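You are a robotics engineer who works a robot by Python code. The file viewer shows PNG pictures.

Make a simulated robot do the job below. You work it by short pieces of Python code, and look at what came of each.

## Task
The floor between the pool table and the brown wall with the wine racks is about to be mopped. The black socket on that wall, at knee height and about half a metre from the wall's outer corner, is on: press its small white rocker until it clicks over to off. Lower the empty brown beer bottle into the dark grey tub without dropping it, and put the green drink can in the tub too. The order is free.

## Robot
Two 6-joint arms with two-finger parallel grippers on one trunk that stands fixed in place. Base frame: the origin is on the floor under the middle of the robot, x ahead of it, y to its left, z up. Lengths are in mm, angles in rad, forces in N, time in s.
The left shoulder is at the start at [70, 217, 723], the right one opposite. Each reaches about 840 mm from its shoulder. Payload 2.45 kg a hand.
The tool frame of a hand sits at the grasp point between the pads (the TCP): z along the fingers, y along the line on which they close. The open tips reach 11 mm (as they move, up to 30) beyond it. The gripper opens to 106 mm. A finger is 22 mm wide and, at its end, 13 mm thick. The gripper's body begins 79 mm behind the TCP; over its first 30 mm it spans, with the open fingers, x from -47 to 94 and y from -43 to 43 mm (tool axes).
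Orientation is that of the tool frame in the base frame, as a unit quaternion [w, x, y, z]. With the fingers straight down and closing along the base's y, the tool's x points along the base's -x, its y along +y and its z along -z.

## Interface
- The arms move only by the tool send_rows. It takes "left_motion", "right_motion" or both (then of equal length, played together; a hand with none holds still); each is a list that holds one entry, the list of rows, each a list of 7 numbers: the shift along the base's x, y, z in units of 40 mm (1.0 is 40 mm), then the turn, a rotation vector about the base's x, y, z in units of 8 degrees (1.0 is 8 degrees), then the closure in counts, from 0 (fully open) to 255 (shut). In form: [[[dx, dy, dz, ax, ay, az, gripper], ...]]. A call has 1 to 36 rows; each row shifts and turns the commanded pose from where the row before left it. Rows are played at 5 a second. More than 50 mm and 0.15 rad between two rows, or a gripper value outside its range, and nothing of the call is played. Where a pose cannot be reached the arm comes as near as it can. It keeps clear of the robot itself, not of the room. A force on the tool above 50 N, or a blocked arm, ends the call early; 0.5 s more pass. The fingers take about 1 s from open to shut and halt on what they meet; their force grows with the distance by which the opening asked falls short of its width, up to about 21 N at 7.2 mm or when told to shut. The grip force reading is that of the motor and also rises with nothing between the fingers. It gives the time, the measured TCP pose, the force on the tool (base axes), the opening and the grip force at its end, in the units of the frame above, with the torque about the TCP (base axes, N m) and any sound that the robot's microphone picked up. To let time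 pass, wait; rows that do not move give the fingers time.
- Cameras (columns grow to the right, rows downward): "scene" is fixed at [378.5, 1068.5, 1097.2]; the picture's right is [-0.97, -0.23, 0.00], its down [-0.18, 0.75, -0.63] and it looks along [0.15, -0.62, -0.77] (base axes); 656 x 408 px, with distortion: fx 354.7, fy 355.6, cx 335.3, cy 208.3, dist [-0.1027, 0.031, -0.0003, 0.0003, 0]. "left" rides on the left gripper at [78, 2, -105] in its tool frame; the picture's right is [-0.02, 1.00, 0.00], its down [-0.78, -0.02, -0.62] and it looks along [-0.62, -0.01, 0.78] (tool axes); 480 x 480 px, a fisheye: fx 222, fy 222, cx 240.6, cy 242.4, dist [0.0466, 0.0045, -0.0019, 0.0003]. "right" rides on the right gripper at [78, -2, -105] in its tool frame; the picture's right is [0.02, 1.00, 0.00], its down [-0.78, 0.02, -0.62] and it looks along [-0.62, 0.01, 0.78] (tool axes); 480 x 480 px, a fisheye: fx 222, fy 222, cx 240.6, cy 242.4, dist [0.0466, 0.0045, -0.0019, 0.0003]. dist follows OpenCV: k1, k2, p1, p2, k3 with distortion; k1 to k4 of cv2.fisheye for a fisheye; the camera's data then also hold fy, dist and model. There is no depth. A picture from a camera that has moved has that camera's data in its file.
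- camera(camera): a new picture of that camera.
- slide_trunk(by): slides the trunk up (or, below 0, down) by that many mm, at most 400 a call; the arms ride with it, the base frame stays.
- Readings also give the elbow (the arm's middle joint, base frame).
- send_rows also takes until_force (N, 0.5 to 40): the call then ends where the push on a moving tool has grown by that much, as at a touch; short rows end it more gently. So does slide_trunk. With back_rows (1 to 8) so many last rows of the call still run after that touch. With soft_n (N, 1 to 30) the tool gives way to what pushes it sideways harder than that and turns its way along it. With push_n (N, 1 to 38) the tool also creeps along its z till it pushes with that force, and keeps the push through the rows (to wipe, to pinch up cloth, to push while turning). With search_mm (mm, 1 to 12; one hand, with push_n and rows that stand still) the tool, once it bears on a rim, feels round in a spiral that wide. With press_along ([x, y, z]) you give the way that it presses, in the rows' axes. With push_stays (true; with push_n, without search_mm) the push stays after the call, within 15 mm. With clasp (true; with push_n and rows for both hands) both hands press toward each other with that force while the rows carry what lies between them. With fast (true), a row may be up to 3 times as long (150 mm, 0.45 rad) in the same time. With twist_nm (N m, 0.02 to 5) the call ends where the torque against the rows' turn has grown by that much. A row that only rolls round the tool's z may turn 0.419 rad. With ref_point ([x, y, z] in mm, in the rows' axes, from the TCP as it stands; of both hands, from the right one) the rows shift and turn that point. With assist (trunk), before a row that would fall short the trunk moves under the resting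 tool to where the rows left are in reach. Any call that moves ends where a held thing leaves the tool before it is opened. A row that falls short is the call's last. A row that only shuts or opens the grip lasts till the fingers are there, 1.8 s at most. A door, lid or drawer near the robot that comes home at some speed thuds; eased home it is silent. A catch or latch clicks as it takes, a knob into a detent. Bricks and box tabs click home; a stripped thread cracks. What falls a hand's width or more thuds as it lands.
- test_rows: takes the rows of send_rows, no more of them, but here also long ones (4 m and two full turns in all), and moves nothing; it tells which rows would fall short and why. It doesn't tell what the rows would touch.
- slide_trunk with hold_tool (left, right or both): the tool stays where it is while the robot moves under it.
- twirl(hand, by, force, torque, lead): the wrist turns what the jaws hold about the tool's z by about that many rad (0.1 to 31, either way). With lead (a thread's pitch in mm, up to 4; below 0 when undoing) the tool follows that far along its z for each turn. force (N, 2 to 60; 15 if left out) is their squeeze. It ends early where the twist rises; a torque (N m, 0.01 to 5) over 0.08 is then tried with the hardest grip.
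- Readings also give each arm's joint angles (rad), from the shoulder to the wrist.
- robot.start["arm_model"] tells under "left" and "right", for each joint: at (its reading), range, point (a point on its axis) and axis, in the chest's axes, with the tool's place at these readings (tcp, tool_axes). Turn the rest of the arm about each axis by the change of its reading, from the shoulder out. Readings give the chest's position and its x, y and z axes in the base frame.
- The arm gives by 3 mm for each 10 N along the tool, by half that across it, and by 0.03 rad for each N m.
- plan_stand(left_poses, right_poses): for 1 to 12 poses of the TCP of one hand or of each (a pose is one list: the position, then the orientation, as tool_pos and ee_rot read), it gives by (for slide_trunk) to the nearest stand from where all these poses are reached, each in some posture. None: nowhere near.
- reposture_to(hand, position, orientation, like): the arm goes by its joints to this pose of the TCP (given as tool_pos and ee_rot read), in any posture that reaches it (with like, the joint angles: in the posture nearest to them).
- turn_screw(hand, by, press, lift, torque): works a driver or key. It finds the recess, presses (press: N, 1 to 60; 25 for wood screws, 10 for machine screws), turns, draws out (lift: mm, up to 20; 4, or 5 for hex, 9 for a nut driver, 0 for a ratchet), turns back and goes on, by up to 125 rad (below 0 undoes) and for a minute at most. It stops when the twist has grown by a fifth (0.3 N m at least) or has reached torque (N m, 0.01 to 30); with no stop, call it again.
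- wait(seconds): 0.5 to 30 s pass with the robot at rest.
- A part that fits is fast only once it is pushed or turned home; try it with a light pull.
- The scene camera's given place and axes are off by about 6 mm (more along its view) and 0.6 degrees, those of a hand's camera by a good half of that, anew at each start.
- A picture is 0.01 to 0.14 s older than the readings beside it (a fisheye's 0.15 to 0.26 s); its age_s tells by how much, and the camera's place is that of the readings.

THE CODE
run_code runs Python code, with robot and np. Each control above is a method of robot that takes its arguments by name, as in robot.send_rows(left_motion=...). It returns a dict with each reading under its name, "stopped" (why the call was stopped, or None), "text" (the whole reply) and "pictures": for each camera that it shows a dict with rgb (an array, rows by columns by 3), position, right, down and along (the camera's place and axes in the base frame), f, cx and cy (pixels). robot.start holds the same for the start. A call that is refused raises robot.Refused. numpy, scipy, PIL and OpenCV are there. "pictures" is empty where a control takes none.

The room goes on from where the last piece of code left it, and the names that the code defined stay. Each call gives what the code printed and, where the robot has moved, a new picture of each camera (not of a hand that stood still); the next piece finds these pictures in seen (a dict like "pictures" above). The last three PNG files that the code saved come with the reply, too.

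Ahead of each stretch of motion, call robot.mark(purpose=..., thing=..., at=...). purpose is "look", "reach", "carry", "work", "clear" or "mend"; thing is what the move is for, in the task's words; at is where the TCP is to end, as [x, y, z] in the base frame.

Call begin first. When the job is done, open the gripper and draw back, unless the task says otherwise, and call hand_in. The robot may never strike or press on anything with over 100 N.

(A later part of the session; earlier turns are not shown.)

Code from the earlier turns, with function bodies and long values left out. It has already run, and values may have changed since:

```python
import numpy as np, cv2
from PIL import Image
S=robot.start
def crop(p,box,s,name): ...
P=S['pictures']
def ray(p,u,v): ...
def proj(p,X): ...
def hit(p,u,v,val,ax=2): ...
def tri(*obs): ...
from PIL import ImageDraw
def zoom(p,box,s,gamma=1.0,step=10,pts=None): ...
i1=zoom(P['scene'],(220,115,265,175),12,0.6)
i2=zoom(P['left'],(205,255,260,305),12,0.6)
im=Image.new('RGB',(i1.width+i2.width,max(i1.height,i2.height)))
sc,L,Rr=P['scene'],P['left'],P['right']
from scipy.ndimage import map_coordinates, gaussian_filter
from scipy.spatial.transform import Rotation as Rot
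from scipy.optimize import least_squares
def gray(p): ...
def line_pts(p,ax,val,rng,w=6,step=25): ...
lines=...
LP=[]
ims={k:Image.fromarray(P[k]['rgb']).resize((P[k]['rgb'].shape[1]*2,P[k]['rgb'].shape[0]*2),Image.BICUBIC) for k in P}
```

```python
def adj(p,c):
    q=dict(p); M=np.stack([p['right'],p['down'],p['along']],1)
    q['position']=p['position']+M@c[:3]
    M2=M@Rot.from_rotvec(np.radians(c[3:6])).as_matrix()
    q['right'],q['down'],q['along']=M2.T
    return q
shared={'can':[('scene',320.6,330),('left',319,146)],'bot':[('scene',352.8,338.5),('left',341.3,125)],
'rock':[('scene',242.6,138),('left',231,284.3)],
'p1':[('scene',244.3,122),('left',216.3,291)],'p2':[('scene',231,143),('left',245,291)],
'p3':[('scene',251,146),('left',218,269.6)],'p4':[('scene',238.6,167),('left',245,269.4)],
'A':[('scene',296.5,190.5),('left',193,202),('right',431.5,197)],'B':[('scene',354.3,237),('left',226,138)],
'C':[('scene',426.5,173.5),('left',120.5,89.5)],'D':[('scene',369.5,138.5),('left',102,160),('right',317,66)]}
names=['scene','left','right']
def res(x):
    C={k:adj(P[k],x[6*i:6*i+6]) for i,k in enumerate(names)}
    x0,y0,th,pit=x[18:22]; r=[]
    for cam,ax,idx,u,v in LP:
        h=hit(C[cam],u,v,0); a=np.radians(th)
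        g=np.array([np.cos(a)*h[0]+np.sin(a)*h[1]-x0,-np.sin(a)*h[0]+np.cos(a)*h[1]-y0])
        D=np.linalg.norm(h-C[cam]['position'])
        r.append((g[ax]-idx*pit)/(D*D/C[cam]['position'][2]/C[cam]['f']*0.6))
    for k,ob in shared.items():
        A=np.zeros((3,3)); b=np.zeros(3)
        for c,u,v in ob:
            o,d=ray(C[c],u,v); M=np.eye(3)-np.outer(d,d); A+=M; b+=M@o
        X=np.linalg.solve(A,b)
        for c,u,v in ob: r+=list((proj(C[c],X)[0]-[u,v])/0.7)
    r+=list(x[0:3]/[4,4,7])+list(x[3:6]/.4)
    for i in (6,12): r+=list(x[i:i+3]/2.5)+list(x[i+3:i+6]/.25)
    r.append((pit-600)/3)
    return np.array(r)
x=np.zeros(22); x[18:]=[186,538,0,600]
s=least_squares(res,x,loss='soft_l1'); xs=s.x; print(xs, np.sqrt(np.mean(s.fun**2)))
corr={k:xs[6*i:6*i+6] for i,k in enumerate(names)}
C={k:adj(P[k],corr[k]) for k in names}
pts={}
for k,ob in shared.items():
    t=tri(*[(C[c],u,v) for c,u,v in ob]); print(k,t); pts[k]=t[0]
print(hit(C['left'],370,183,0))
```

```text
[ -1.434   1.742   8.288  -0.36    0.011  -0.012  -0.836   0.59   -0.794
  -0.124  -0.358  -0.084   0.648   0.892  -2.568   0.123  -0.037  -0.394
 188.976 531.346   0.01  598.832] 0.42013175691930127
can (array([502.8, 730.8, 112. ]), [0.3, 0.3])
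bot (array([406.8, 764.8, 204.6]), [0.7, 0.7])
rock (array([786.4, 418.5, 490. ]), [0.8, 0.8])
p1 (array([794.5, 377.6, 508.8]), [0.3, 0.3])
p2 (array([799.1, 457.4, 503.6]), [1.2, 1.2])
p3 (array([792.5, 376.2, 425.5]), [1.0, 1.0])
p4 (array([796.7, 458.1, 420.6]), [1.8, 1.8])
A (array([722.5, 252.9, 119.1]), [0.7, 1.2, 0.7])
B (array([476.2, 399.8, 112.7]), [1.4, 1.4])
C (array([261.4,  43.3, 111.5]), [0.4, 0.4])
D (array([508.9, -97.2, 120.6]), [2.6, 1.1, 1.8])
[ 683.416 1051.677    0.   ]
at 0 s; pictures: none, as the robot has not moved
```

```python
AM=S['arm_model']['left']
def fk(q,chest):
    T=np.eye(4); ptsj=[]
    for i in range(7):
        a=np.array(AM['axis'][i]); p=np.array(AM['point'][i])
        ptsj.append((T@np.r_[p,1])[:3]+chest)
        if np.linalg.norm(a)<.5: continue
        Rm=Rot.from_rotvec(a/np.linalg.norm(a)*(q[i]-AM['at'][i])).as_matrix()
        Ti=np.eye(4); Ti[:3,:3]=Rm; Ti[:3,3]=p-Rm@p; T=T@Ti
    return (T@np.r_[AM['tcp'],1])[:3]+chest, T[:3,:3]@np.array(AM['tool_axes']).T, np.array(ptsj)
J=[0,1,3,4,5,6]
lo=np.array(AM['range'])[J,0]; hi=np.array(AM['range'])[J,1]
def ik(pos,Rm,chest,q0):
    def f(x):
        q=np.zeros(7); q[J]=x; p,R_,_=fk(q,chest)
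        return np.r_[p-pos,200*Rot.from_matrix(R_@Rm.T).as_rotvec()]
    s=least_squares(f,np.clip(np.array(q0)[J],lo+1e-3,hi-1e-3),bounds=(lo,hi),max_nfev=60)
    q=np.zeros(7); q[J]=s.x; return q,np.linalg.norm(s.fun)
def allik(pos,Rm,chest,n=14):
    rs=np.random.RandomState(0); out=[]
    for i in range(n):
        q0=np.zeros(7); q0[J]=lo+(hi-lo)*rs.rand(6)
        q,e=ik(np.array(pos,float),Rm,chest,q0)
        if e<1 and not any(np.abs(q-o).max()<.05 for o in out): out.append(q)
    return out
R0=np.diag([-1.,1,-1])
def ori(az,tilt,roll=0):
    return (Rot.from_euler('z',az,degrees=True)*Rot.from_euler('y',-tilt,degrees=True)).as_matrix()@R0@Rot.from_euler('z',roll,degrees=True).as_matrix()
def quat(Rm):
    q=Rot.from_matrix(Rm).as_quat(); return [q[3],q[0],q[1],q[2]]
def mat(q): return Rot.from_quat([q[1],q[2],q[3],q[0]]).as_matrix()
ch=np.array([2,1,528.])
for nm,p,o in [('start',(392,460,595),(0,0)),('pre',(660,418,500),(0,60)),('press',(760,418,500),(0,60)),('bot',(407,765,180),(58,45)),('bot',(407,765,180),(58,35)),('can',(503,731,85),(50,45)),('can',(503,731,85),(50,40)),('botT',(480,70,185),(10,45)),('botT',(480,70,185),(10,35)),('canT',(560,240,90),(30,42))]:
    print(nm,p,o)
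    for q in allik(p,ori(*o),ch): print('   ',q.round(2),'elbow',fk(q,ch)[2][3].round(0))
```

```text
start (392, 460, 595) (0, 0)
    [ 0.1   2.37  0.    1.51  2.36 -1.72 -0.05] elbow [ 78. 425. 744.]
pre (660, 418, 500) (0, 60)
    [ 0.72  0.77  0.    1.69  0.75 -1.34  0.08] elbow [234. 424. 389.]
    [-0.34  2.37  0.    1.69 -1.43  0.13 -2.47] elbow [169. 424. 721.]
    [-0.34  2.37  0.    1.69  1.71 -0.13  0.67] elbow [169. 424. 721.]
press (760, 418, 500) (0, 60)
    [ 1.05  0.47  0.    1.19  0.5  -1.24 -0.18] elbow [315. 351. 423.]
bot (407, 765, 180) (58, 45)
bot (407, 765, 180) (58, 35)
    [-0.44  1.48  0.    1.19  1.12 -0.68  0.93] elbow [ 85. 513. 491.]
    [-0.7   1.67  0.    1.19 -1.83  0.52 -2.1 ] elbow [111. 513. 532.]
    [-0.7   1.67  0.    1.19  1.31 -0.52  1.04] elbow [111. 513. 532.]
    [-0.43  1.47  0.    1.19 -2.02  0.68 -2.21] elbow [ 85. 513. 491.]
can (503, 731, 85) (50, 45)
    [ 0.28  0.82  0.    0.8   0.4  -0.59  0.57] elbow [156. 434. 342.]
    [ 0.28  0.82  0.    0.79 -2.74  0.59 -2.57] elbow [156. 434. 342.]
can (503, 731, 85) (50, 40)
    [ 0.36  0.82  0.    0.72  0.49 -0.67  0.44] elbow [171. 434. 349.]
    [ 0.36  0.82  0.    0.72 -2.65  0.67 -2.7 ] elbow [171. 434. 349.]
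botT (480, 70, 185) (10, 45)
botT (480, 70, 185) (10, 35)
canT (560, 240, 90) (30, 42)
    [ 0.04 -0.17  0.    1.67 -0.55 -1.07  0.58] elbow [111. 167. 237.]
at 0 s; pictures: none, as the robot has not moved
```

```python
q0=np.array(S['left_joint angles'])
qd=np.array([0.5,0.6,0,1.3,0.5,-1.1,0.2])
for chz,pre,o in [(528,(650,418,505),(0,65)),(723,(650,418,530),(0,60))]:
    c=np.array([2,1,chz]); q1,e=ik(np.array(pre,float),ori(*o),c,qd); print(q1,e)
    for t in np.linspace(0,1,9):
        p,R_,j=fk(q0+(q1-q0)*t,c); print('  ',p.round(0),R_[:,2].round(2),j[3].round(0))
def show(nm,p,os_):
    for o in os_:
        q,e=ik(np.array(p,float),ori(*o),ch,qd); print(nm,p,o,q[J].round(2),round(e,1),fk(q,ch)[2][3].round(0))
show('bot',(407,765,180),[(58,35),(58,40),(65,40),(70,40),(75,40),(80,40),(70,30),(70,50),(80,50),(60,25)])
show('botup',(407,765,330),[(58,35),(70,40),(80,40),(70,30),(70,50),(80,50)])
show('botup',(430,680,350),[(58,35),(70,40),(80,40),(70,30),(70,50),(80,50)])
show('can',(503,731,85),[(50,35),(50,30),(60,35),(60,40),(40,40),(55,45)])
show('botT',(490,70,185),[(-30,35),(-20,35),(-30,25)])
show('botT',(560,150,185),[(-20,35),(0,35),(10,35)])
show('canT',(520,270,90),[(20,38),(35,38),(50,38)])
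```

```text
[ 0.618  0.875  0.     1.772  0.804 -1.192  0.167] 3.641257929883302e-13
   [390. 459. 601.] [ 0.01  0.   -1.  ] [ 75. 423. 745.]
   [404. 495. 567.] [ 0.11  0.01 -0.99] [ 69. 460. 704.]
   [426. 519. 533.] [ 0.22  0.02 -0.98] [ 69. 488. 656.]
   [457. 531. 502.] [ 0.33  0.03 -0.94] [ 77. 506. 606.]
   [493. 529. 479.] [ 0.46  0.03 -0.89] [ 92. 514. 555.]
   [534. 515. 465.] [ 0.59  0.03 -0.81] [113. 512. 505.]
   [577. 490. 464.] [ 0.71  0.02 -0.71] [140. 499. 461.]
   [616. 457. 478.] [ 0.82  0.01 -0.58] [172. 477. 422.]
   [650. 418. 505.] [ 0.91  0.   -0.42] [205. 445. 391.]
[ 0.28   0.809  0.     1.724  0.719 -0.917  0.139] 1.7960844626974718e-13
   [390. 459. 796.] [ 0.01  0.   -1.  ] [ 75. 423. 940.]
   [413. 499. 748.] [ 0.1   0.02 -0.99] [ 76. 461. 896.]
   [441. 526. 697.] [ 0.21  0.03 -0.98] [ 81. 490. 846.]
   [473. 539. 649.] [ 0.32  0.04 -0.95] [ 88. 508. 792.]
   [509. 538. 605.] [ 0.43  0.04 -0.9 ] [ 98. 514. 736.]
   [546. 524. 569.] [ 0.55  0.03 -0.83] [110. 510. 680.]
   [583. 497. 543.] [ 0.67  0.02 -0.74] [124. 494. 627.]
   [619. 461. 530.] [ 0.77  0.01 -0.63] [140. 468. 578.]
   [650. 418. 530.] [ 0.87  0.   -0.5 ] [156. 432. 535.]
bot (407, 765, 180) (58, 35) [-0.44  1.48  1.19  1.12 -0.68  0.93] 0.0 [ 85. 513. 491.]
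bot (407, 765, 180) (58, 40) [-0.61  1.57  1.24  1.   -0.56  1.21] 3.7 [ 94. 515. 512.]
bot (407, 765, 180) (65, 40) [-0.39  1.42  1.25  0.83 -0.77  1.22] 0.0 [ 80. 511. 476.]
bot (407, 765, 180) (70, 40) [-0.24  1.31  1.24  0.72 -0.9   1.22] 0.0 [ 81. 505. 449.]
bot (407, 765, 180) (75, 40) [-0.13  1.24  1.22  0.62 -1.01  1.24] 0.0 [ 87. 498. 428.]
bot (407, 765, 180) (80, 40) [-0.03  1.17  1.18  0.53 -1.1   1.26] 0.0 [ 97. 491. 411.]
bot (407, 765, 180) (70, 30) [-0.01  1.23  1.09  0.86 -1.05  0.9 ] 0.0 [ 99. 497. 429.]
bot (407, 765, 180) (70, 50) [-0.35  1.32  1.33  0.43 -0.86  1.52] 0.0 [ 72. 505. 449.]
bot (407, 765, 180) (80, 50) [-0.1   1.14  1.26  0.29 -1.08  1.45] 0.0 [ 87. 487. 402.]
bot (407, 765, 180) (60, 25) [ 0.04  1.23  1.    1.03 -1.05  0.59] 0.0 [103. 498. 432.]
botup (407, 765, 330) (58, 35) [-0.04  1.57  1.13  1.23 -1.14  0.68] 30.1 [ 99. 515. 528.]
botup (407, 765, 330) (70, 40) [-0.09  1.57  1.25  1.   -1.18  1.07] 26.1 [ 99. 515. 527.]
botup (407, 765, 330) (80, 40) [-0.1   1.57  1.29  0.94 -1.25  1.27] 12.1 [ 99. 515. 526.]
botup (407, 765, 330) (70, 30) [-0.03  1.57  1.16  1.19 -1.23  0.9 ] 10.6 [ 99. 515. 528.]
botup (407, 765, 330) (70, 50) [-0.18  1.57  1.35  0.77 -1.15  1.31] 37.0 [ 99. 515. 524.]
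botup (407, 765, 330) (80, 50) [-0.18  1.57  1.38  0.73 -1.24  1.47] 18.8 [ 99. 515. 524.]
botup (430, 680, 350) (58, 35) [ 0.02  1.57  1.45  1.08 -1.36  0.98] 36.6 [ 99. 515. 530.]
botup (430, 680, 350) (70, 40) [-0.03  1.57  1.55  0.91 -1.41  1.3 ] 26.7 [ 99. 515. 528.]
botup (430, 680, 350) (80, 40) [-0.04  1.57  1.57  0.88 -1.47  1.46] 10.9 [ 99. 515. 528.]
botup (430, 680, 350) (70, 30) [ 0.03  1.57  1.45  1.1  -1.43  1.14] 16.0 [ 99. 515. 530.]
botup (430, 680, 350) (70, 50) [-0.12  1.57  1.65  0.69 -1.41  1.48] 32.9 [ 99. 515. 526.]
botup (430, 680, 350) (80, 50) [-0.12  1.57  1.66  0.68 -1.48  1.61] 13.5 [ 99. 515. 526.]
can (503, 731, 85) (50, 35) [ 0.48  0.81  0.61  0.54 -0.74  0.31] 0.0 [191. 432. 360.]
can (503, 731, 85) (50, 30) [ 0.66  0.79  0.41  0.53 -0.78  0.17] 0.0 [222. 429. 382.]
can (503, 731, 85) (60, 35) [ 0.54  0.77  0.58  0.34 -0.79  0.57] 0.0 [205. 424. 361.]
can (503, 731, 85) (60, 40) [ 0.43  0.77  0.69  0.27 -0.74  0.7 ] 0.0 [186. 424. 348.]
can (503, 731, 85) (40, 40) [ 0.34  0.85  0.7   0.76 -0.61  0.1 ] 0.0 [164. 441. 354.]
can (503, 731, 85) (55, 45) [ 0.31  0.79  0.79  0.27 -0.64  0.71] 0.0 [163. 429. 339.]
botT (490, 70, 185) (-30, 35) [-0.04 -0.4   2.07 -0.   -1.53 -0.66] 13.9 [ 88. 101. 254.]
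botT (490, 70, 185) (-20, 35) [-0.06 -0.4   2.07 -0.03 -1.49 -0.52] 28.4 [ 85. 101. 254.]
botT (490, 70, 185) (-30, 25) [ 0.09 -0.4   1.98 -0.11 -1.72 -0.61] 18.3 [124. 101. 259.]
botT (560, 150, 185) (-20, 35) [ 0.15 -0.11  1.9   0.1  -1.48 -0.35] 0.0 [143. 184. 241.]
botT (560, 150, 185) (0, 35) [ 0.12 -0.31  1.91 -0.28 -1.4  -0.1 ] 0.0 [133. 126. 251.]
botT (560, 150, 185) (10, 35) [ 0.12 -0.4   1.88 -0.46 -1.37  0.04] 0.1 [132. 101. 260.]
canT (520, 270, 90) (20, 38) [-0.09  0.03  1.85 -0.21 -1.14  0.39] 0.0 [ 72. 226. 230.]
canT (520, 270, 90) (35, 38) [-0.04 -0.09  1.79 -0.47 -1.2   0.63] 0.0 [ 88. 189. 232.]
canT (520, 270, 90) (50, 38) [ 0.04 -0.17  1.7  -0.68 -1.3   0.88] 0.0 [111. 166. 237.]
at 0 s; pictures: none, as the robot has not moved
```

```python
def ps(p,o):
    try:
        r=robot.plan_stand(left_poses=[list(map(float,p))+list(map(float,quat(ori(*o))))]); print(p,o,r['text'].replace('\n',' | '))
    except Exception as e: print(p,o,'ERR',e)
for p,o in [((760,418,500),(0,65)),((407,765,175),(70,20)),((407,765,175),(70,25)),((503,731,85),(55,35)),((503,731,85),(55,40)),((520,90,180),(-25,20)),((520,90,180),(-25,25)),((560,150,180),(-10,22)),((520,270,90),(20,38)),((520,270,90),(40,38)),((580,250,90),(10,35)),((600,240,90),(20,35))]:
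    ps(p,o)
print('estop',tri((C['scene'],466.3,164),(C['left'],112.5,48)),'btn',tri((C['scene'],466,124.5),(C['left'],52,71)))
def ring(c,z,r,n=40): 
    a=np.linspace(0,2*np.pi,n,endpoint=False); return np.stack([c[0]+r*np.cos(a),c[1]+r*np.sin(a),np.full(n,z)],1)
b=(406.8,764.8); cn=(502.8,730.8)
M_=np.vstack([ring(b,0,29),ring(b,110,29),ring(b,205,13,20),ring(cn,0,30),ring(cn,112,27)])
zoom(C['scene'],(295,305,380,385),12,0.7,pts=M_).save('a.png')
zoom(C['left'],(285,95,360,165),12,0.7,pts=M_).save('b.png')
```

```text
(760, 418, 500) (0, 65) by: -100.0
(407, 765, 175) (70, 20) by: None
(407, 765, 175) (70, 25) by: None
(503, 731, 85) (55, 35) by: None
(503, 731, 85) (55, 40) by: None
(520, 90, 180) (-25, 20) by: None
(520, 90, 180) (-25, 25) by: 100.0
(560, 150, 180) (-10, 22) by: -100.0
(520, 270, 90) (20, 38) by: 0.0
(520, 270, 90) (40, 38) by: 0.0
(580, 250, 90) (10, 35) by: -100.0
(600, 240, 90) (20, 35) by: -100.0
estop (array([146.6, 111.5, 253. ]), [0.1, 0.1]) btn (array([ 144.3, -125.8,  243.5]), [0.3, 0.3])
at 0 s; pictures: scene, a.png, b.png
```

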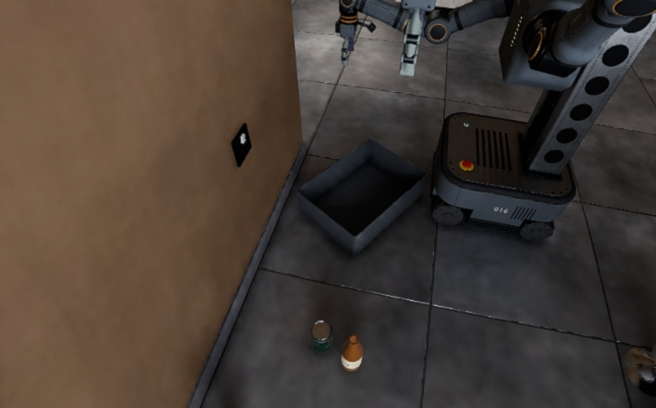

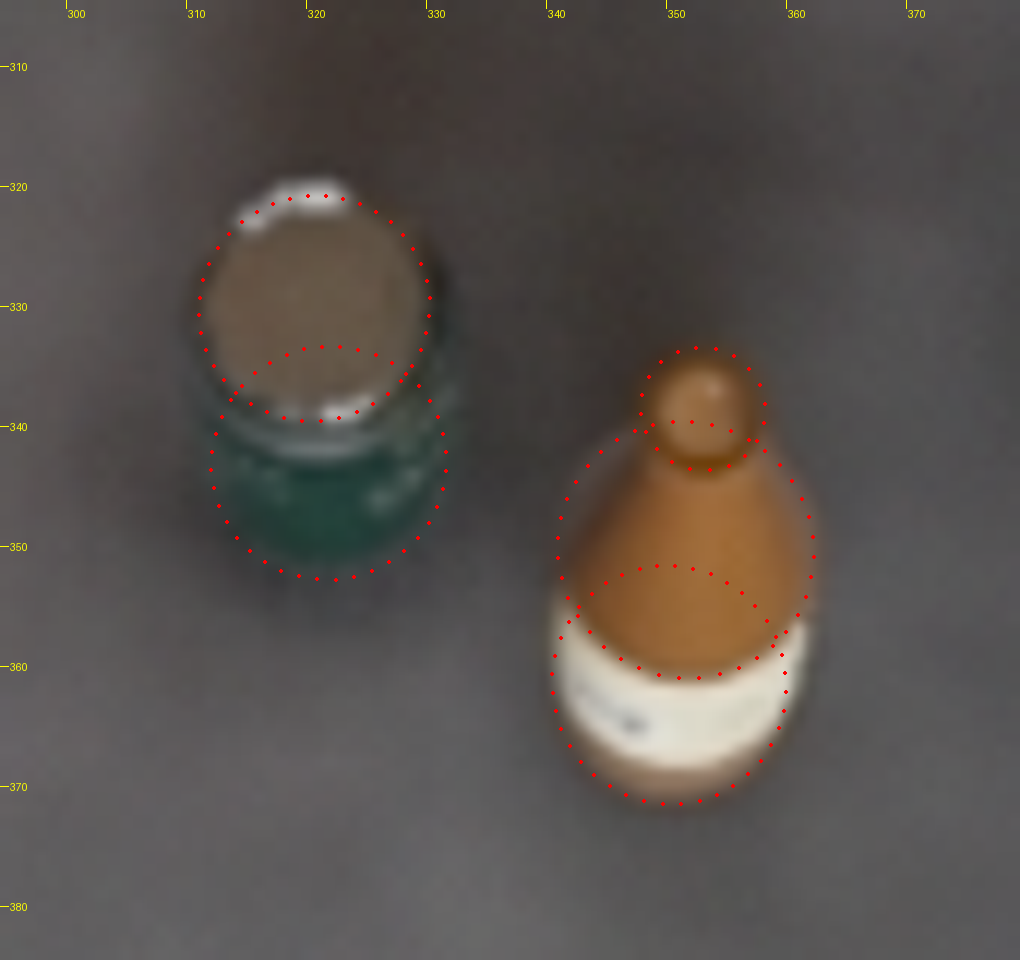

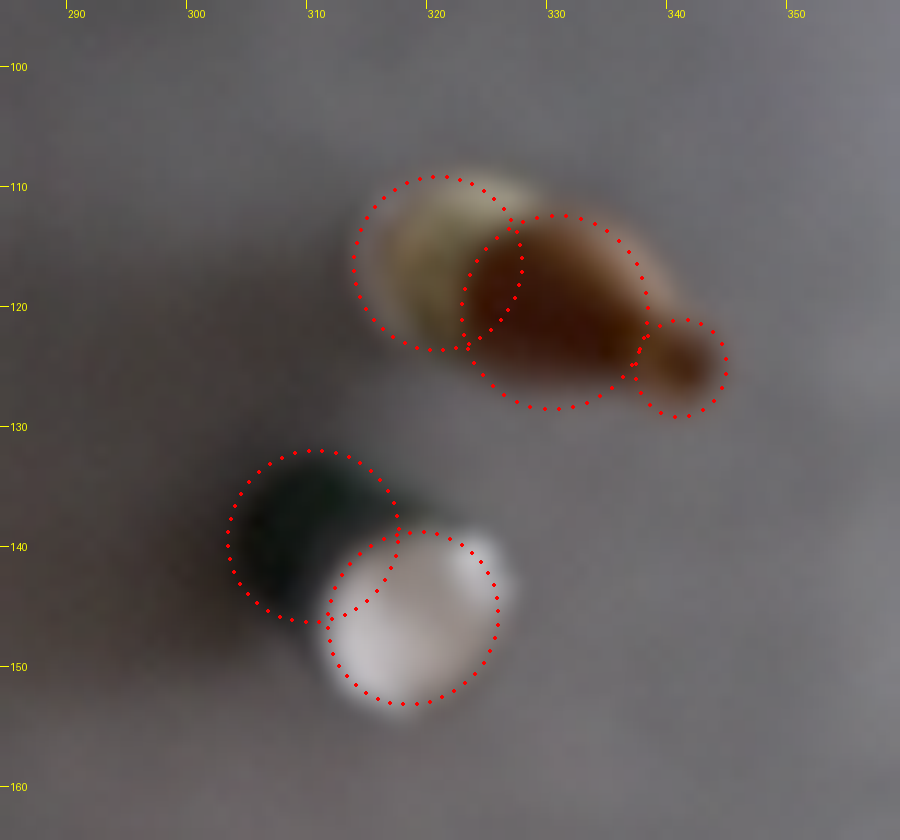

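```python
robot.mark(purpose='reach',thing='small white rocker of the black socket',at=[392,460,596])
r=robot.slide_trunk(by=-194); print(r['text'])
```

```text
clock: 2.8
left_tool_pos: [392.6, 459.5, 597.9]
left_ee_rot: [0.0, -0.001, 1.0, -0.002]
left_ft_force: [-0.7, 0.0, 0.4]
left_wrist_torque: [-0.02, -0.01, 0.0]
left_width: 106.0
left_gripper_force: 0.0
left_joint angles: [0.106, 2.377, 0.0, 1.501, 2.372, -1.728, -0.049]
left_elbow: [75.9, 420.3, 745.5]
right_tool_pos: [640.1, -215.7, 220.5]
right_ee_rot: [0.0, 0.0, 1.0, -0.001]
right_ft_force: [-0.8, -0.3, 0.0]
right_wrist_torque: [-0.03, 0.02, -0.05]
right_width: 106.1
right_gripper_force: 0.1
right_joint angles: [0.908, -0.002, 0.0, 0.976, -0.002, -1.881, 0.0]
right_elbow: [318.0, -216.7, 369.9]
trunk travel left (down, up): [-1.0, 939.0]
chest position: [1.0, 0.0, 528.2]
chest axes: [[1.0, 0.0, -0.0031], [0.0, 1.0, -0.0011], [0.0031, 0.0011, 1.0]]
at 3 s; pictures: scene, right, left
```

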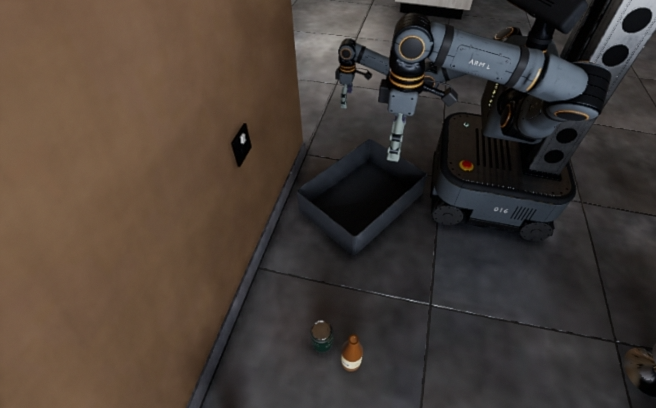

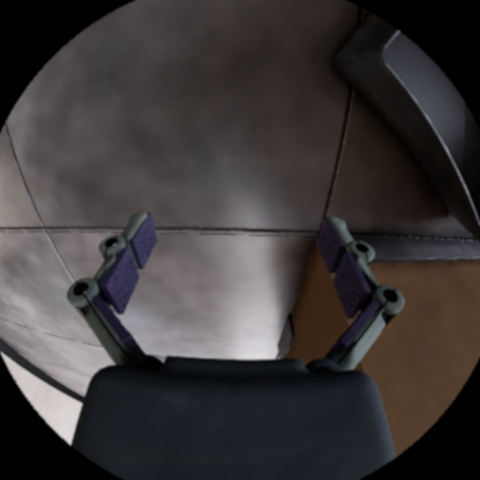

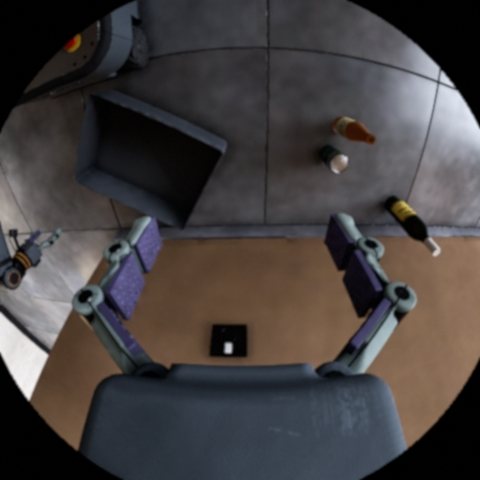

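```python
L1=adj(seen['left'],corr['left'])
for p,o in [((640,418,505),(0,65)),((760,418,500),(0,65)),((760,418,500),(0,75)),((407,765,175),(70,20)),((407,765,175),(70,25)),((407,765,175),(70,30)),((503,731,85),(55,35)),((503,731,85),(55,40)),((503,731,85),(55,45)),((600,220,180),(-25,25)),((560,150,180),(-30,25)),((520,90,180),(-45,25)),((520,270,90),(20,38)),((580,250,90),(10,35))]:
    ps(p,o)
zoom(L1,(200,315,260,365),14,0.7,pts=[pts[k] for k in('rock','p1','p2','p3','p4')]).save('a.png')
zoom(L1,(305,105,385,180),12,0.7,pts=M_).save('b.png')
acc=np.mean([robot.camera(camera='scene')['pictures']['scene']['rgb'].astype(float) for i in range(4)],0)
sca=dict(C['scene']); sca['rgb']=acc.astype(np.uint8)
zoom(sca,(228,120,256,152),28,1.0,step=2).save('c.png')
print(acc.mean(2)[130:147,237:249].round(0))
```

```text
(640, 418, 505) (0, 65) by: 0.0
(760, 418, 500) (0, 65) by: 0.0
(760, 418, 500) (0, 75) by: 0.0
(407, 765, 175) (70, 20) by: 0.0
(407, 765, 175) (70, 25) by: 0.0
(407, 765, 175) (70, 30) by: 0.0
(503, 731, 85) (55, 35) by: None
(503, 731, 85) (55, 40) by: None
(503, 731, 85) (55, 45) by: None
(600, 220, 180) (-25, 25) by: 100.0
(560, 150, 180) (-30, 25) by: 100.0
(520, 90, 180) (-45, 25) by: 200.0
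(520, 270, 90) (20, 38) by: 200.0
(580, 250, 90) (10, 35) by: 100.0
[[ 52.  42.  16.   2.   1.   2.   2.   2.   1.   1.  16.  49.]
 [ 48.  27.   4.   1.   1.   1.   1.   2.   1.   1.  13.  46.]
 [ 35.  10.   1.   1.   1.  10.  13.   2.   0.   1.   9.  38.]
 [ 18.   2.   1.   0.  18.  59.  69.  44.  10.   0.   4.  29.]
 [  5.   1.   0.   5.  55. 124. 141. 106.  39.   0.   1.  20.]
 [  1.   1.   2.  36.  97. 149. 159. 129.  48.   0.   1.  14.]
 [  2.   2.  19.  78. 146. 160. 152. 123.  45.   0.   1.   8.]
 [  4.   2.  27. 101. 183. 188. 146. 121.  45.   0.   1.   3.]
 [  5.   2.  13.  82. 178. 194. 152. 129.  60.   8.   1.   1.]
 [  6.   2.   1.  68. 170. 192. 156. 146.  91.  26.   0.   1.]
 [  5.   3.   0.  64. 167. 193. 159. 149.  93.  27.   0.   1.]
 [  4.   3.   0.  63. 166. 195. 164. 127.  59.   9.   1.   2.]
 [  5.   4.   0.  58. 155. 190. 165.  88.  23.   0.   2.   2.]
 [  4.   4.   0.  24.  74.  97.  99.  42.   1.   1.   2.   2.]
 [  4.   4.   3.   2.  12.  22.  30.   6.   0.   2.   3.   3.]
 [  4.   4.   4.   2.   2.   5.   2.   1.   2.   2.   2.   2.]
 [  4.   3.   3.   3.   2.   6.   3.   2.   2.   3.   3.   2.]]
at 3 s; pictures: scene, a.png, b.png, c.png
```

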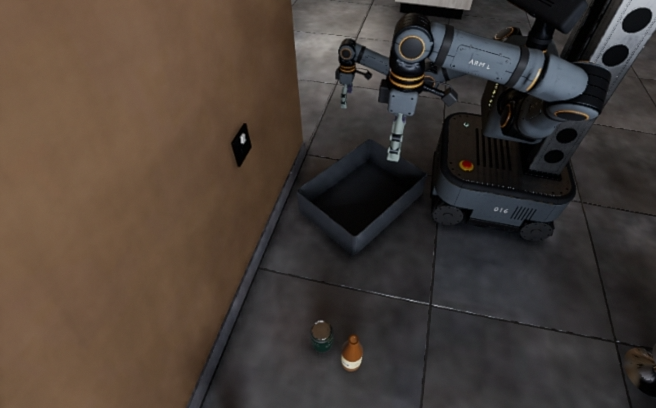

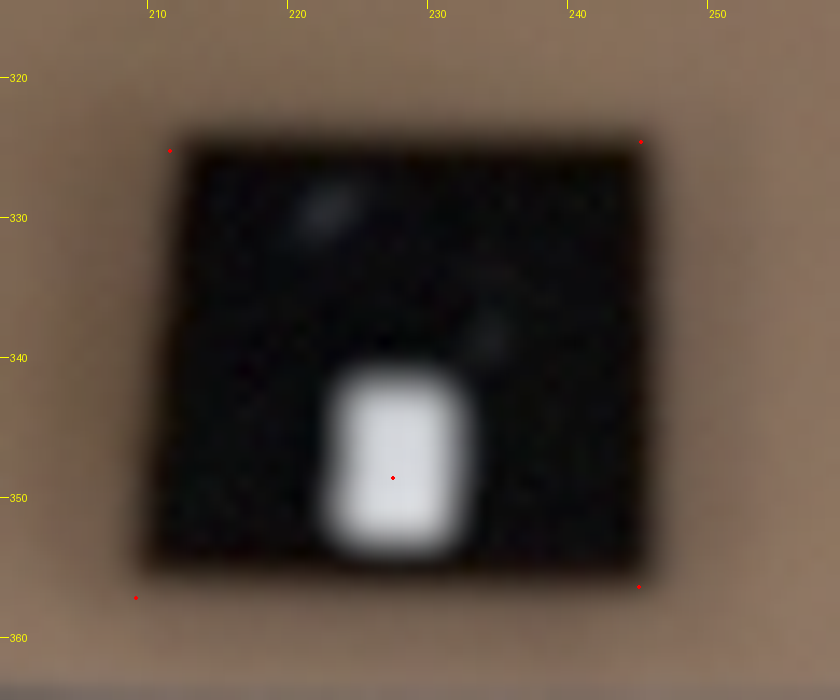

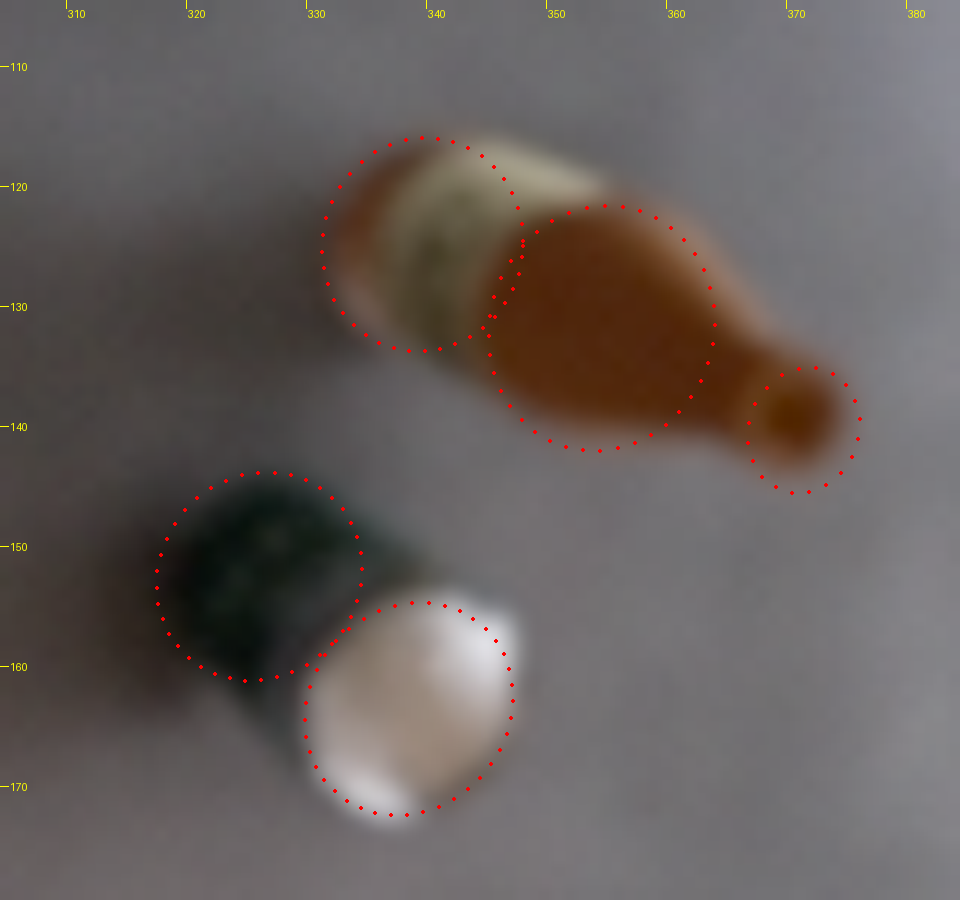

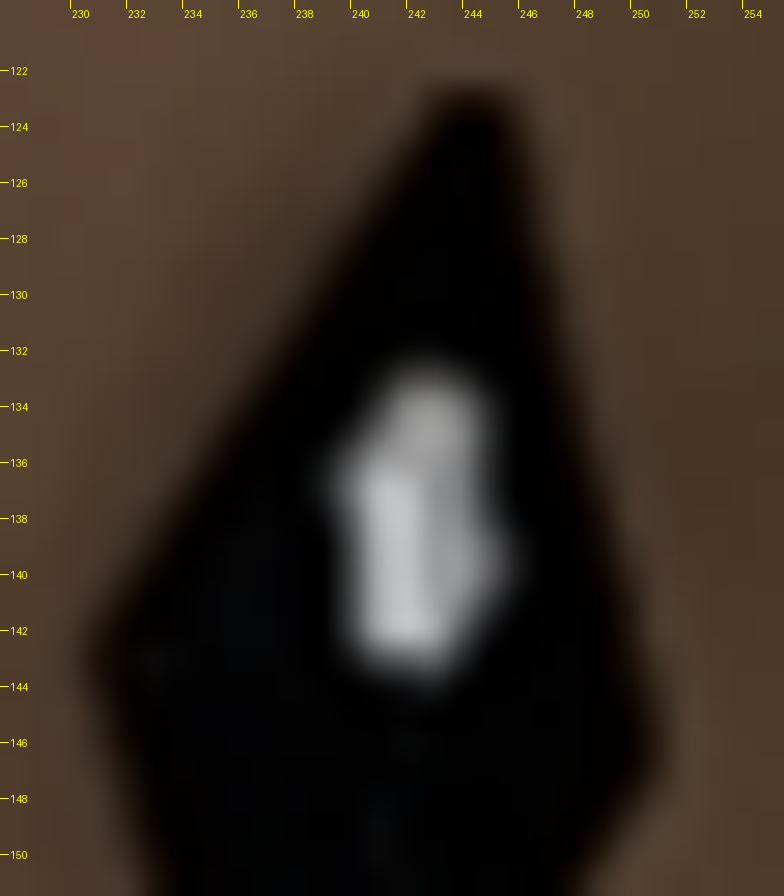

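```python
import time
def pb(p,o):
    return robot.plan_stand(left_poses=[list(map(float,p))+list(map(float,quat(ori(*o))))])['by']
t=time.time()
for z in (85,100,130):
  for az in (35,50,65):
    print(z,az,[(tl,pb((503,731,z),(az,tl))) for tl in (30,40,50,60)])
print('flip',[(tl,pb((503,731,85),(50,tl,180))) for tl in (40,50,60,70)])
print(time.time()-t)
```

```text
85 35 [(30, None), (40, None), (50, None), (60, None)]
85 50 [(30, None), (40, None), (50, 0.0), (60, 0.0)]
85 65 [(30, None), (40, None), (50, None), (60, None)]
100 35 [(30, None), (40, None), (50, 0.0), (60, 0.0)]
100 50 [(30, None), (40, None), (50, 0.0), (60, 0.0)]
100 65 [(30, None), (40, None), (50, 0.0), (60, 0.0)]
130 35 [(30, None), (40, 0.0), (50, 0.0), (60, 0.0)]
130 50 [(30, None), (40, 0.0), (50, 0.0), (60, 0.0)]
130 65 [(30, None), (40, 0.0), (50, 0.0), (60, 0.0)]
flip [(40, None), (50, 0.0), (60, 0.0), (70, None)]
2.3787899017333984
at 3 s; pictures: scene
```

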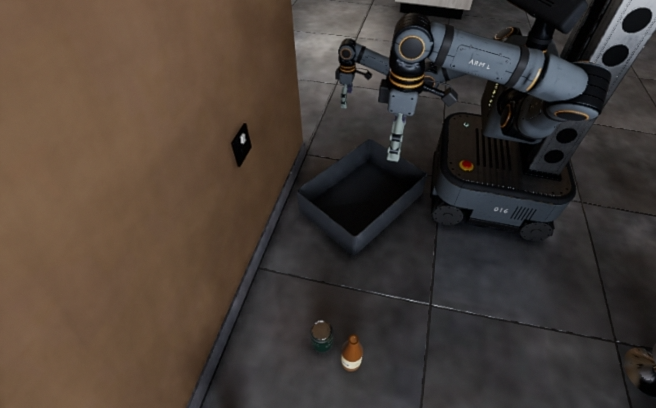

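```python
q0=np.array(r['left_joint angles']); ch=np.array([3.5,1.3,525.5])
print(fk(q0,ch)[0])
pre=np.array([685,470,515.]); Rpre=ori(-20,65)
q1,e=ik(pre,Rpre,ch,qd); print(q1,e,pb(pre,(-20,65)))
for t in np.linspace(0,1,9):
    p,R_,j=fk(q0+(q1-q0)*t,ch); print('  ',p.round(0),R_[:,2].round(2),j[3].round(0))
```

```text
[391.331 458.805 598.391]
[ 0.918  0.829  0.     1.227  1.231 -1.262 -0.54 ] 1.2223838271271065e-13 0.0
   [391. 459. 598.] [ 0. -0. -1.] [ 77. 423. 743.]
   [405. 501. 589.] [ 0.17 -0.05 -0.98] [ 65. 461. 700.]
   [425. 535. 573.] [ 0.33 -0.1  -0.94] [ 62. 489. 651.]
   [452. 559. 553.] [ 0.47 -0.14 -0.87] [ 72. 507. 600.]
   [487. 572. 533.] [ 0.59 -0.18 -0.79] [ 92. 515. 550.]
   [530. 570. 516.] [ 0.68 -0.21 -0.7 ] [123. 511. 505.]
   [580. 552. 505.] [ 0.76 -0.24 -0.61] [162. 496. 468.]
   [633. 519. 504.] [ 0.81 -0.28 -0.51] [205. 471. 442.]
   [685. 470. 515.] [ 0.85 -0.31 -0.42] [249. 437. 429.]
at 3 s; pictures: scene
```

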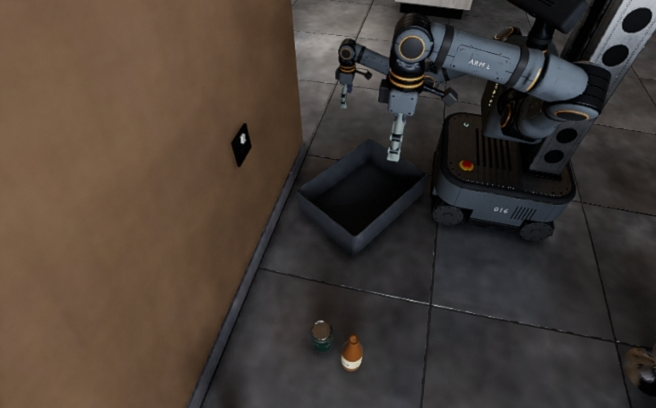

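```python
pre=np.array([675,472,518.]); q1,e=ik(pre,Rpre,ch,qd)
robot.mark(purpose='reach',thing='small white rocker of the black socket',at=pre.tolist())
r=robot.reposture_to(hand='left',position=pre.tolist(),orientation=[float(a) for a in quat(Rpre)],like=[float(a) for a in q1]); print(r['text'])
```

```text
clock: 6.6
left_tool_pos: [675.0, 472.9, 518.0]
left_ee_rot: [0.53, 0.147, 0.83, -0.093]
left_ft_force: [0.2, 0.2, -0.7]
left_wrist_torque: [0.01, 0.02, 0.04]
left_width: 106.0
left_gripper_force: 0.0
left_joint angles: [-0.492, 2.272, 0.0, 1.272, 0.436, 0.564, 1.712]
left_elbow: [186.1, 445.6, 685.5]
right_tool_pos: [639.3, -217.3, 218.6]
right_ee_rot: [0.0, 0.0, 1.0, -0.001]
right_ft_force: [-0.9, -0.5, -0.7]
right_wrist_torque: [0.01, 0.0, 0.02]
right_width: 106.1
right_gripper_force: 0.1
right_joint angles: [0.904, 0.0, 0.0, 0.977, -0.002, -1.88, 0.0]
right_elbow: [322.8, -218.1, 367.7]
trunk travel left (down, up): [-1.0, 939.0]
chest position: [1.3, 0.0, 528.4]
chest axes: [[1.0, 0.0, -0.0035], [0.0, 1.0, -0.0012], [0.0035, 0.0012, 1.0]]
at 7 s; pictures: scene, left
```

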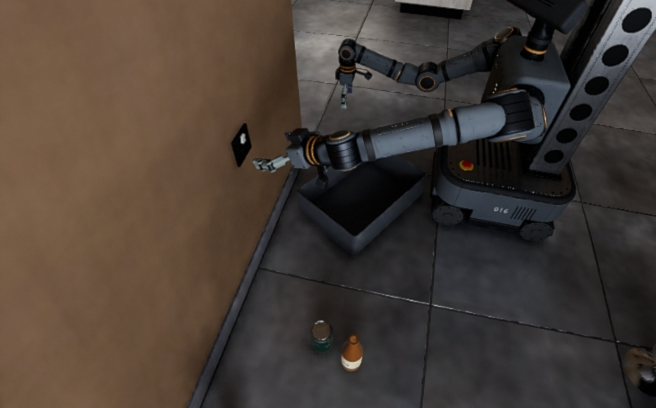

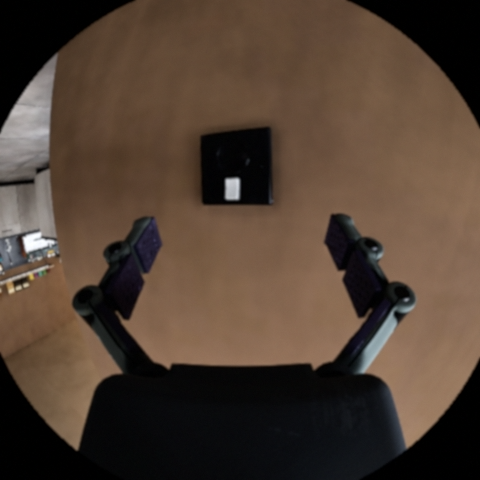

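```python
def avg(cam,n=5):
    ps_=[robot.camera(camera=cam)['pictures'][cam] for i in range(n)]
    q=adj(ps_[-1],corr[cam]); q['rgb']=np.mean([p['rgb'].astype(float) for p in ps_],0).round().astype(np.uint8); q['raw']=ps_[-1]; return q
L2=avg('left'); print(L2['position'])
zoom(L2,(190,118,285,215),10,0.5,pts=[pts[k] for k in('rock','p1','p2','p3','p4')]).save('a.png')
zoom(L2,(216,170,252,208),26,1.3,step=2).save('b.png')
np.set_printoptions(linewidth=200)
print(gray(L2)[174:204,222:244].round(0).astype(int))
```

```text
[554.253 516.228 491.272]
[[  2   3   3   2   3   3   4   3   3   2   1   2   3   3   3   4   3   4   4   4   3   4]
 [  3   2   2   2   1   1   2   2   2   2   2   2   3   3   4   3   2   2   3   3   3   3]
 [  2   2   2   5  10  13  14  14  16  18  22  25  28  31  33  30  20   9   4   3   3   3]
 [  2   2   8  26  42  50  52  53  54  59  64  69  75  81  85  80  61  35  13   4   3   4]
 [  2   3  25  59  90 104 107 106 108 112 119 124 130 138 144 137 112  71  31   7   3   3]
 [  2   8  42  94 139 159 161 159 159 163 166 170 173 181 188 185 158 106  50  14   2   3]
 [  1  12  54 116 169 194 197 193 192 192 192 193 195 200 208 209 183 128  64  19   3   3]
 [  1  13  57 122 179 204 207 204 201 200 198 198 198 202 211 214 191 134  68  22   3   3]
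 [  1  13  57 122 178 203 205 203 201 199 196 195 196 200 208 213 190 135  69  21   3   3]
 [  1  13  56 120 175 200 203 200 198 197 195 194 193 196 206 211 189 134  68  21   3   3]
 [  1  12  54 117 171 197 200 198 197 194 193 192 192 194 203 208 186 132  67  21   3   3]
 [  1  12  52 113 166 192 197 196 194 192 191 190 189 192 201 207 185 130  66  20   3   3]
 [  1  10  49 108 160 187 194 193 192 190 189 187 187 189 199 204 183 129  65  19   2   3]
 [  1   9  47 102 154 183 191 191 189 187 187 185 185 187 197 203 181 128  65  19   2   2]
 [  1  10  46 100 151 180 189 189 187 186 185 184 183 186 196 200 180 125  64  19   2   3]
 [  1  10  48 104 153 181 188 187 186 184 183 182 181 185 195 198 175 121  60  18   2   3]
 [  1  11  51 109 159 182 187 185 184 182 182 181 180 185 194 196 170 116  57  16   3   3]
 [  1  12  53 112 162 184 186 184 182 181 181 179 180 184 194 195 166 112  55  15   2   3]
 [  1  13  54 113 164 183 185 183 181 181 179 179 178 184 194 195 166 112  54  15   2   3]
 [  1  15  55 115 163 182 184 182 180 179 178 177 178 184 195 196 166 111  54  14   3   3]
 [  1  16  57 116 164 182 182 179 178 178 177 176 178 185 197 196 165 109  53  14   2   3]
 [  2  18  60 118 164 181 182 179 177 177 176 176 178 187 199 195 162 105  51  13   3   3]
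 [  2  22  64 121 167 184 184 181 180 179 179 179 182 191 201 194 158 102  47  12   3   3]
 [  3  23  63 116 161 182 185 184 183 183 183 182 182 192 199 189 151  95  44  11   3   3]
 [  3  17  49  95 136 160 169 168 168 170 169 166 165 172 177 168 133  84  38   9   3   3]
 [  1   7  28  60  92 114 122 124 124 126 126 121 120 124 128 121  96  59  25   6   3   4]
 [  3   3  10  27  46  60  66  66  68  68  69  66  64  66  68  64  50  30  11   3   3   4]
 [  3   2   3   5  13  19  22  23  22  23  23  21  21  22  22  21  15   7   4   3   3   3]
 [  2   2   2   2   2   3   2   3   2   2   2   2   2   3   3   2   2   3   3   2   3   3]
 [  8   9   8   8   9   9   9   8   9   9   9  10   9   9  10  10  10   9  10  10  10  10]]
at 7 s; pictures: a.png, b.png
```

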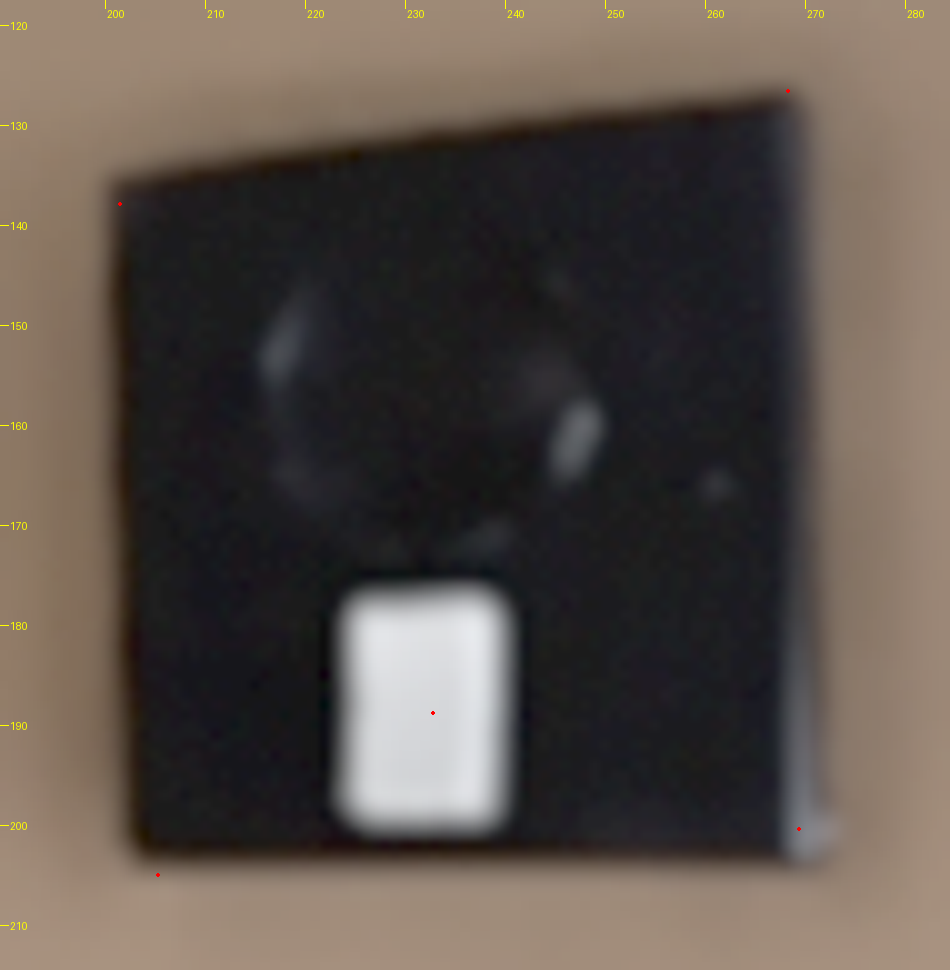

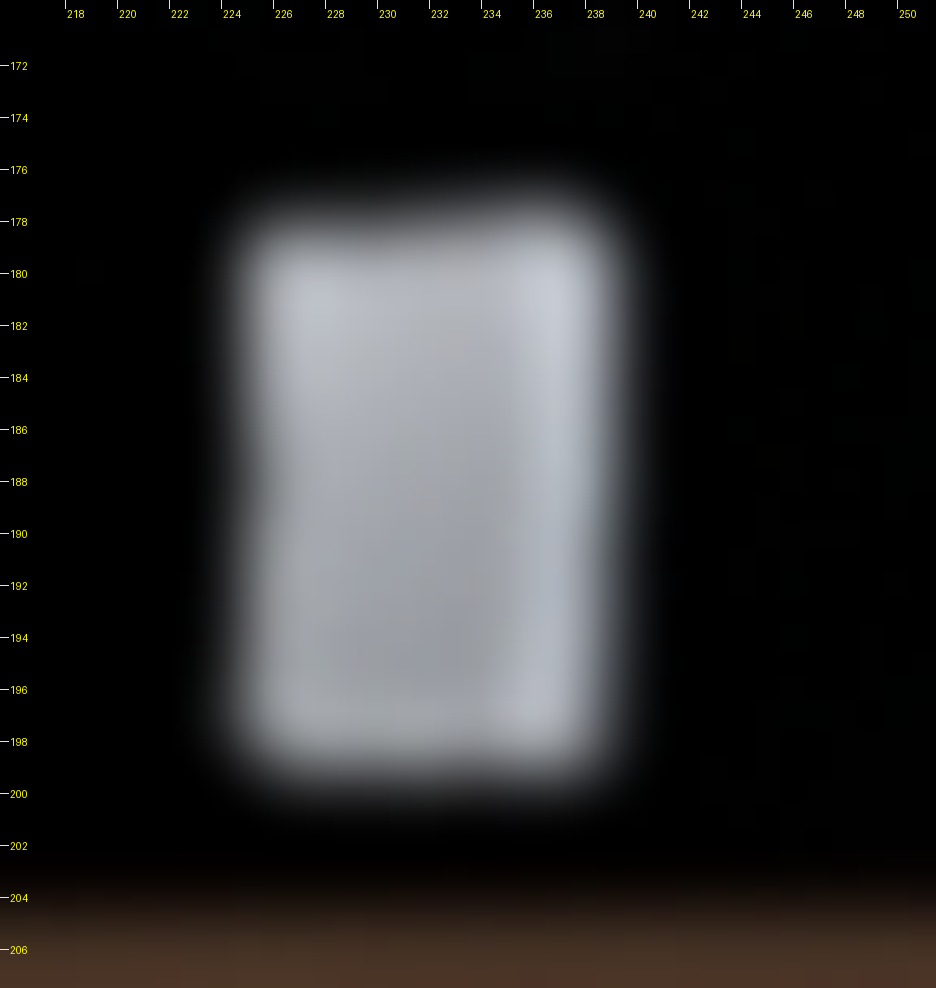

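```python
print(tri((L2,231.9,188.5),(L1,227.8,347.3),(C['left'],231,284.3),(C['scene'],242.4,138.3)))
print(tri((L2,231.9,188.5),(L1,227.8,347.3),(C['left'],231,284.3)))
for xx in (784,788):
  for u,v in [(224.7,178.2),(224.5,199.3),(237,199.3),(237,177.5)]: print(xx,hit(L2,u,v,xx,0))
for u,v in [(200,135),(202.5,204),(268,204.3),(267,126.5)]: print(hit(L2,u,v,792,0))
def mkrows(r,way,grip,step=30,dang=6.5,n=None):
    # way: list of (pos,R); smooth spline through them, eased at both ends
    from scipy.interpolate import PchipInterpolator
    from scipy.spatial.transform import Slerp
    Pp=np.array([r['left_tool_pos']]+[w[0] for w in way],float); Rs=Rot.from_matrix([mat(r['left_ee_rot'])]+[w[1] for w in way])
    seg=[max(np.linalg.norm(Pp[i+1]-Pp[i])/step,np.degrees((Rs[i+1]*Rs[i].inv()).magnitude())/dang,1e-3) for i in range(len(way))]
    s=np.r_[0,np.cumsum(seg)]
    N=n or int(np.ceil(s[-1]+2))
    w=np.minimum(np.minimum(np.arange(1,N+1),np.arange(N,0,-1))/3,1); t=np.r_[0,np.cumsum(w)]/w.sum()*s[-1]; t=np.clip(t,0,s[-1])
    X=PchipInterpolator(s,Pp)(t); Q=Slerp(s,Rs)(t)
    rows=[]
    for i in range(N):
        g=grip((i+1)/N) if callable(grip) else grip
        rows.append([float(a) for a in np.r_[(X[i+1]-X[i])/40,np.degrees((Q[i+1]*Q[i].inv()).as_rotvec())/8,g]])
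    return rows,X,Q
def sim(r,X,Q,pr=True):
    q=np.array(r['left_joint angles']); c=np.array(r['chest position'])+[2.5,1.3,-2.7]
    for x,R_ in zip(X,Q):
        q,e=ik(x,R_.as_matrix(),c,q)
        if pr: print(x.round(0),q[J].round(2),round(e,1),fk(q,c)[2][3].round(0))
    return q
for o,p in [((-20,65),(768,420,503)),((-10,65),(768,420,503)),((0,65),(768,418,503))]:
    rows,X,Q=mkrows(r,[(p,ori(*o))],255); sim(r,X,Q); print(robot.test_rows(left_motion=[rows])['text'])
```

```text
(array([786.7, 418.3, 488.6]), [1.3, 2.0, 1.6, 0.6])
(array([786.2, 418.3, 489. ]), [0.9, 2.2, 1.6])
784 [784.    410.02  477.767]
784 [784.    409.039 501.619]
784 [784.    424.284 501.755]
784 [784.    424.866 477.657]
788 [788.    408.17  477.532]
788 [788.    407.172 501.799]
788 [788.    422.683 501.938]
788 [788.    423.275 477.42 ]
[792.    374.493 421.702]
[792.    375.163 507.282]
[792.    457.481 507.568]
[792.    457.781 421.762]
[675. 473. 518.] [-0.5   2.27  1.27  0.44  0.57  1.71] 0.0 [189. 445. 681.]
[683. 468. 517.] [-0.54  2.3   1.25  0.5   0.57  1.68] 0.0 [198. 438. 683.]
[698. 460. 514.] [-0.61  2.36  1.2   0.61  0.59  1.64] 0.0 [216. 426. 685.]
[722. 446. 510.] [-0.7   2.45  1.12  0.74  0.61  1.61] 0.0 [242. 407. 683.]
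[745. 433. 507.] [-0.8   2.52  1.03  0.83  0.63  1.62] 0.0 [266. 389. 675.]
[760. 424. 504.] [-0.86  2.57  0.96  0.88  0.64  1.62] 1.6 [280. 379. 668.]
[768. 420. 503.] [-0.87  2.57  0.97  0.93  0.64  1.58] 9.2 [281. 379. 666.]
left hand would fall short: row 5, 6 (row 5: joint 2 at its end (1 is at the shoulder); short by 4.0 mm and 0.0 rad; another posture of the arm reaches the last pose; with assist the robot looks for a place from which the rows are in reach)
[675. 473. 518.] [-0.5   2.27  1.27  0.44  0.57  1.71] 0.0 [189. 445. 681.]
[683. 468. 517.] [-0.53  2.3   1.26  0.49  0.55  1.69] 0.0 [197. 439. 684.]
[698. 460. 514.] [-0.58  2.36  1.24  0.59  0.52  1.67] 0.0 [212. 426. 688.]
[722. 446. 510.] [-0.65  2.45  1.21  0.73  0.47  1.63] 0.0 [234. 407. 691.]
[745. 433. 507.] [-0.73  2.53  1.16  0.85  0.43  1.63] 0.0 [255. 387. 690.]
[760. 424. 504.] [-0.76  2.57  1.15  0.95  0.41  1.58] 6.7 [264. 379. 688.]
[768. 420. 503.] [-0.77  2.57  1.15  1.02  0.4   1.51] 14.8 [266. 379. 687.]
left hand would fall short: row 5, 6 (row 5: joint 2 at its end (1 is at the shoulder); short by 10.0 mm and 0.017 rad; another posture of the arm reaches the last pose; with assist the robot looks for a place from which the rows are in reach)
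[675. 473. 518.] [-0.5   2.27  1.27  0.44  0.57  1.71] 0.0 [189. 445. 681.]
[683. 468. 517.] [-0.52  2.3   1.28  0.48  0.53  1.71] 0.0 [195. 439. 685.]
[698. 459. 514.] [-0.55  2.36  1.29  0.58  0.45  1.69] 0.0 [207. 427. 691.]
[722. 445. 510.] [-0.61  2.46  1.29  0.75  0.34  1.66] 0.0 [228. 405. 699.]
[745. 432. 507.] [-0.68  2.56  1.26  0.92  0.25  1.62] 0.0 [250. 380. 703.]
[760. 423. 504.] [-0.69  2.57  1.29  1.21  0.22  1.37] 17.6 [253. 379. 701.]
[768. 418. 503.] [-0.69  2.57  1.29  1.34  0.22  1.24] 27.2 [254. 379. 700.]
left hand would fall short: row 5, 6 (row 5: joint 2 at its end (1 is at the shoulder); short by 19.0 mm and 0.052 rad; another posture of the arm reaches the last pose; with assist the robot looks for a place from which the rows are in reach)
at 7 s; pictures: scene
```

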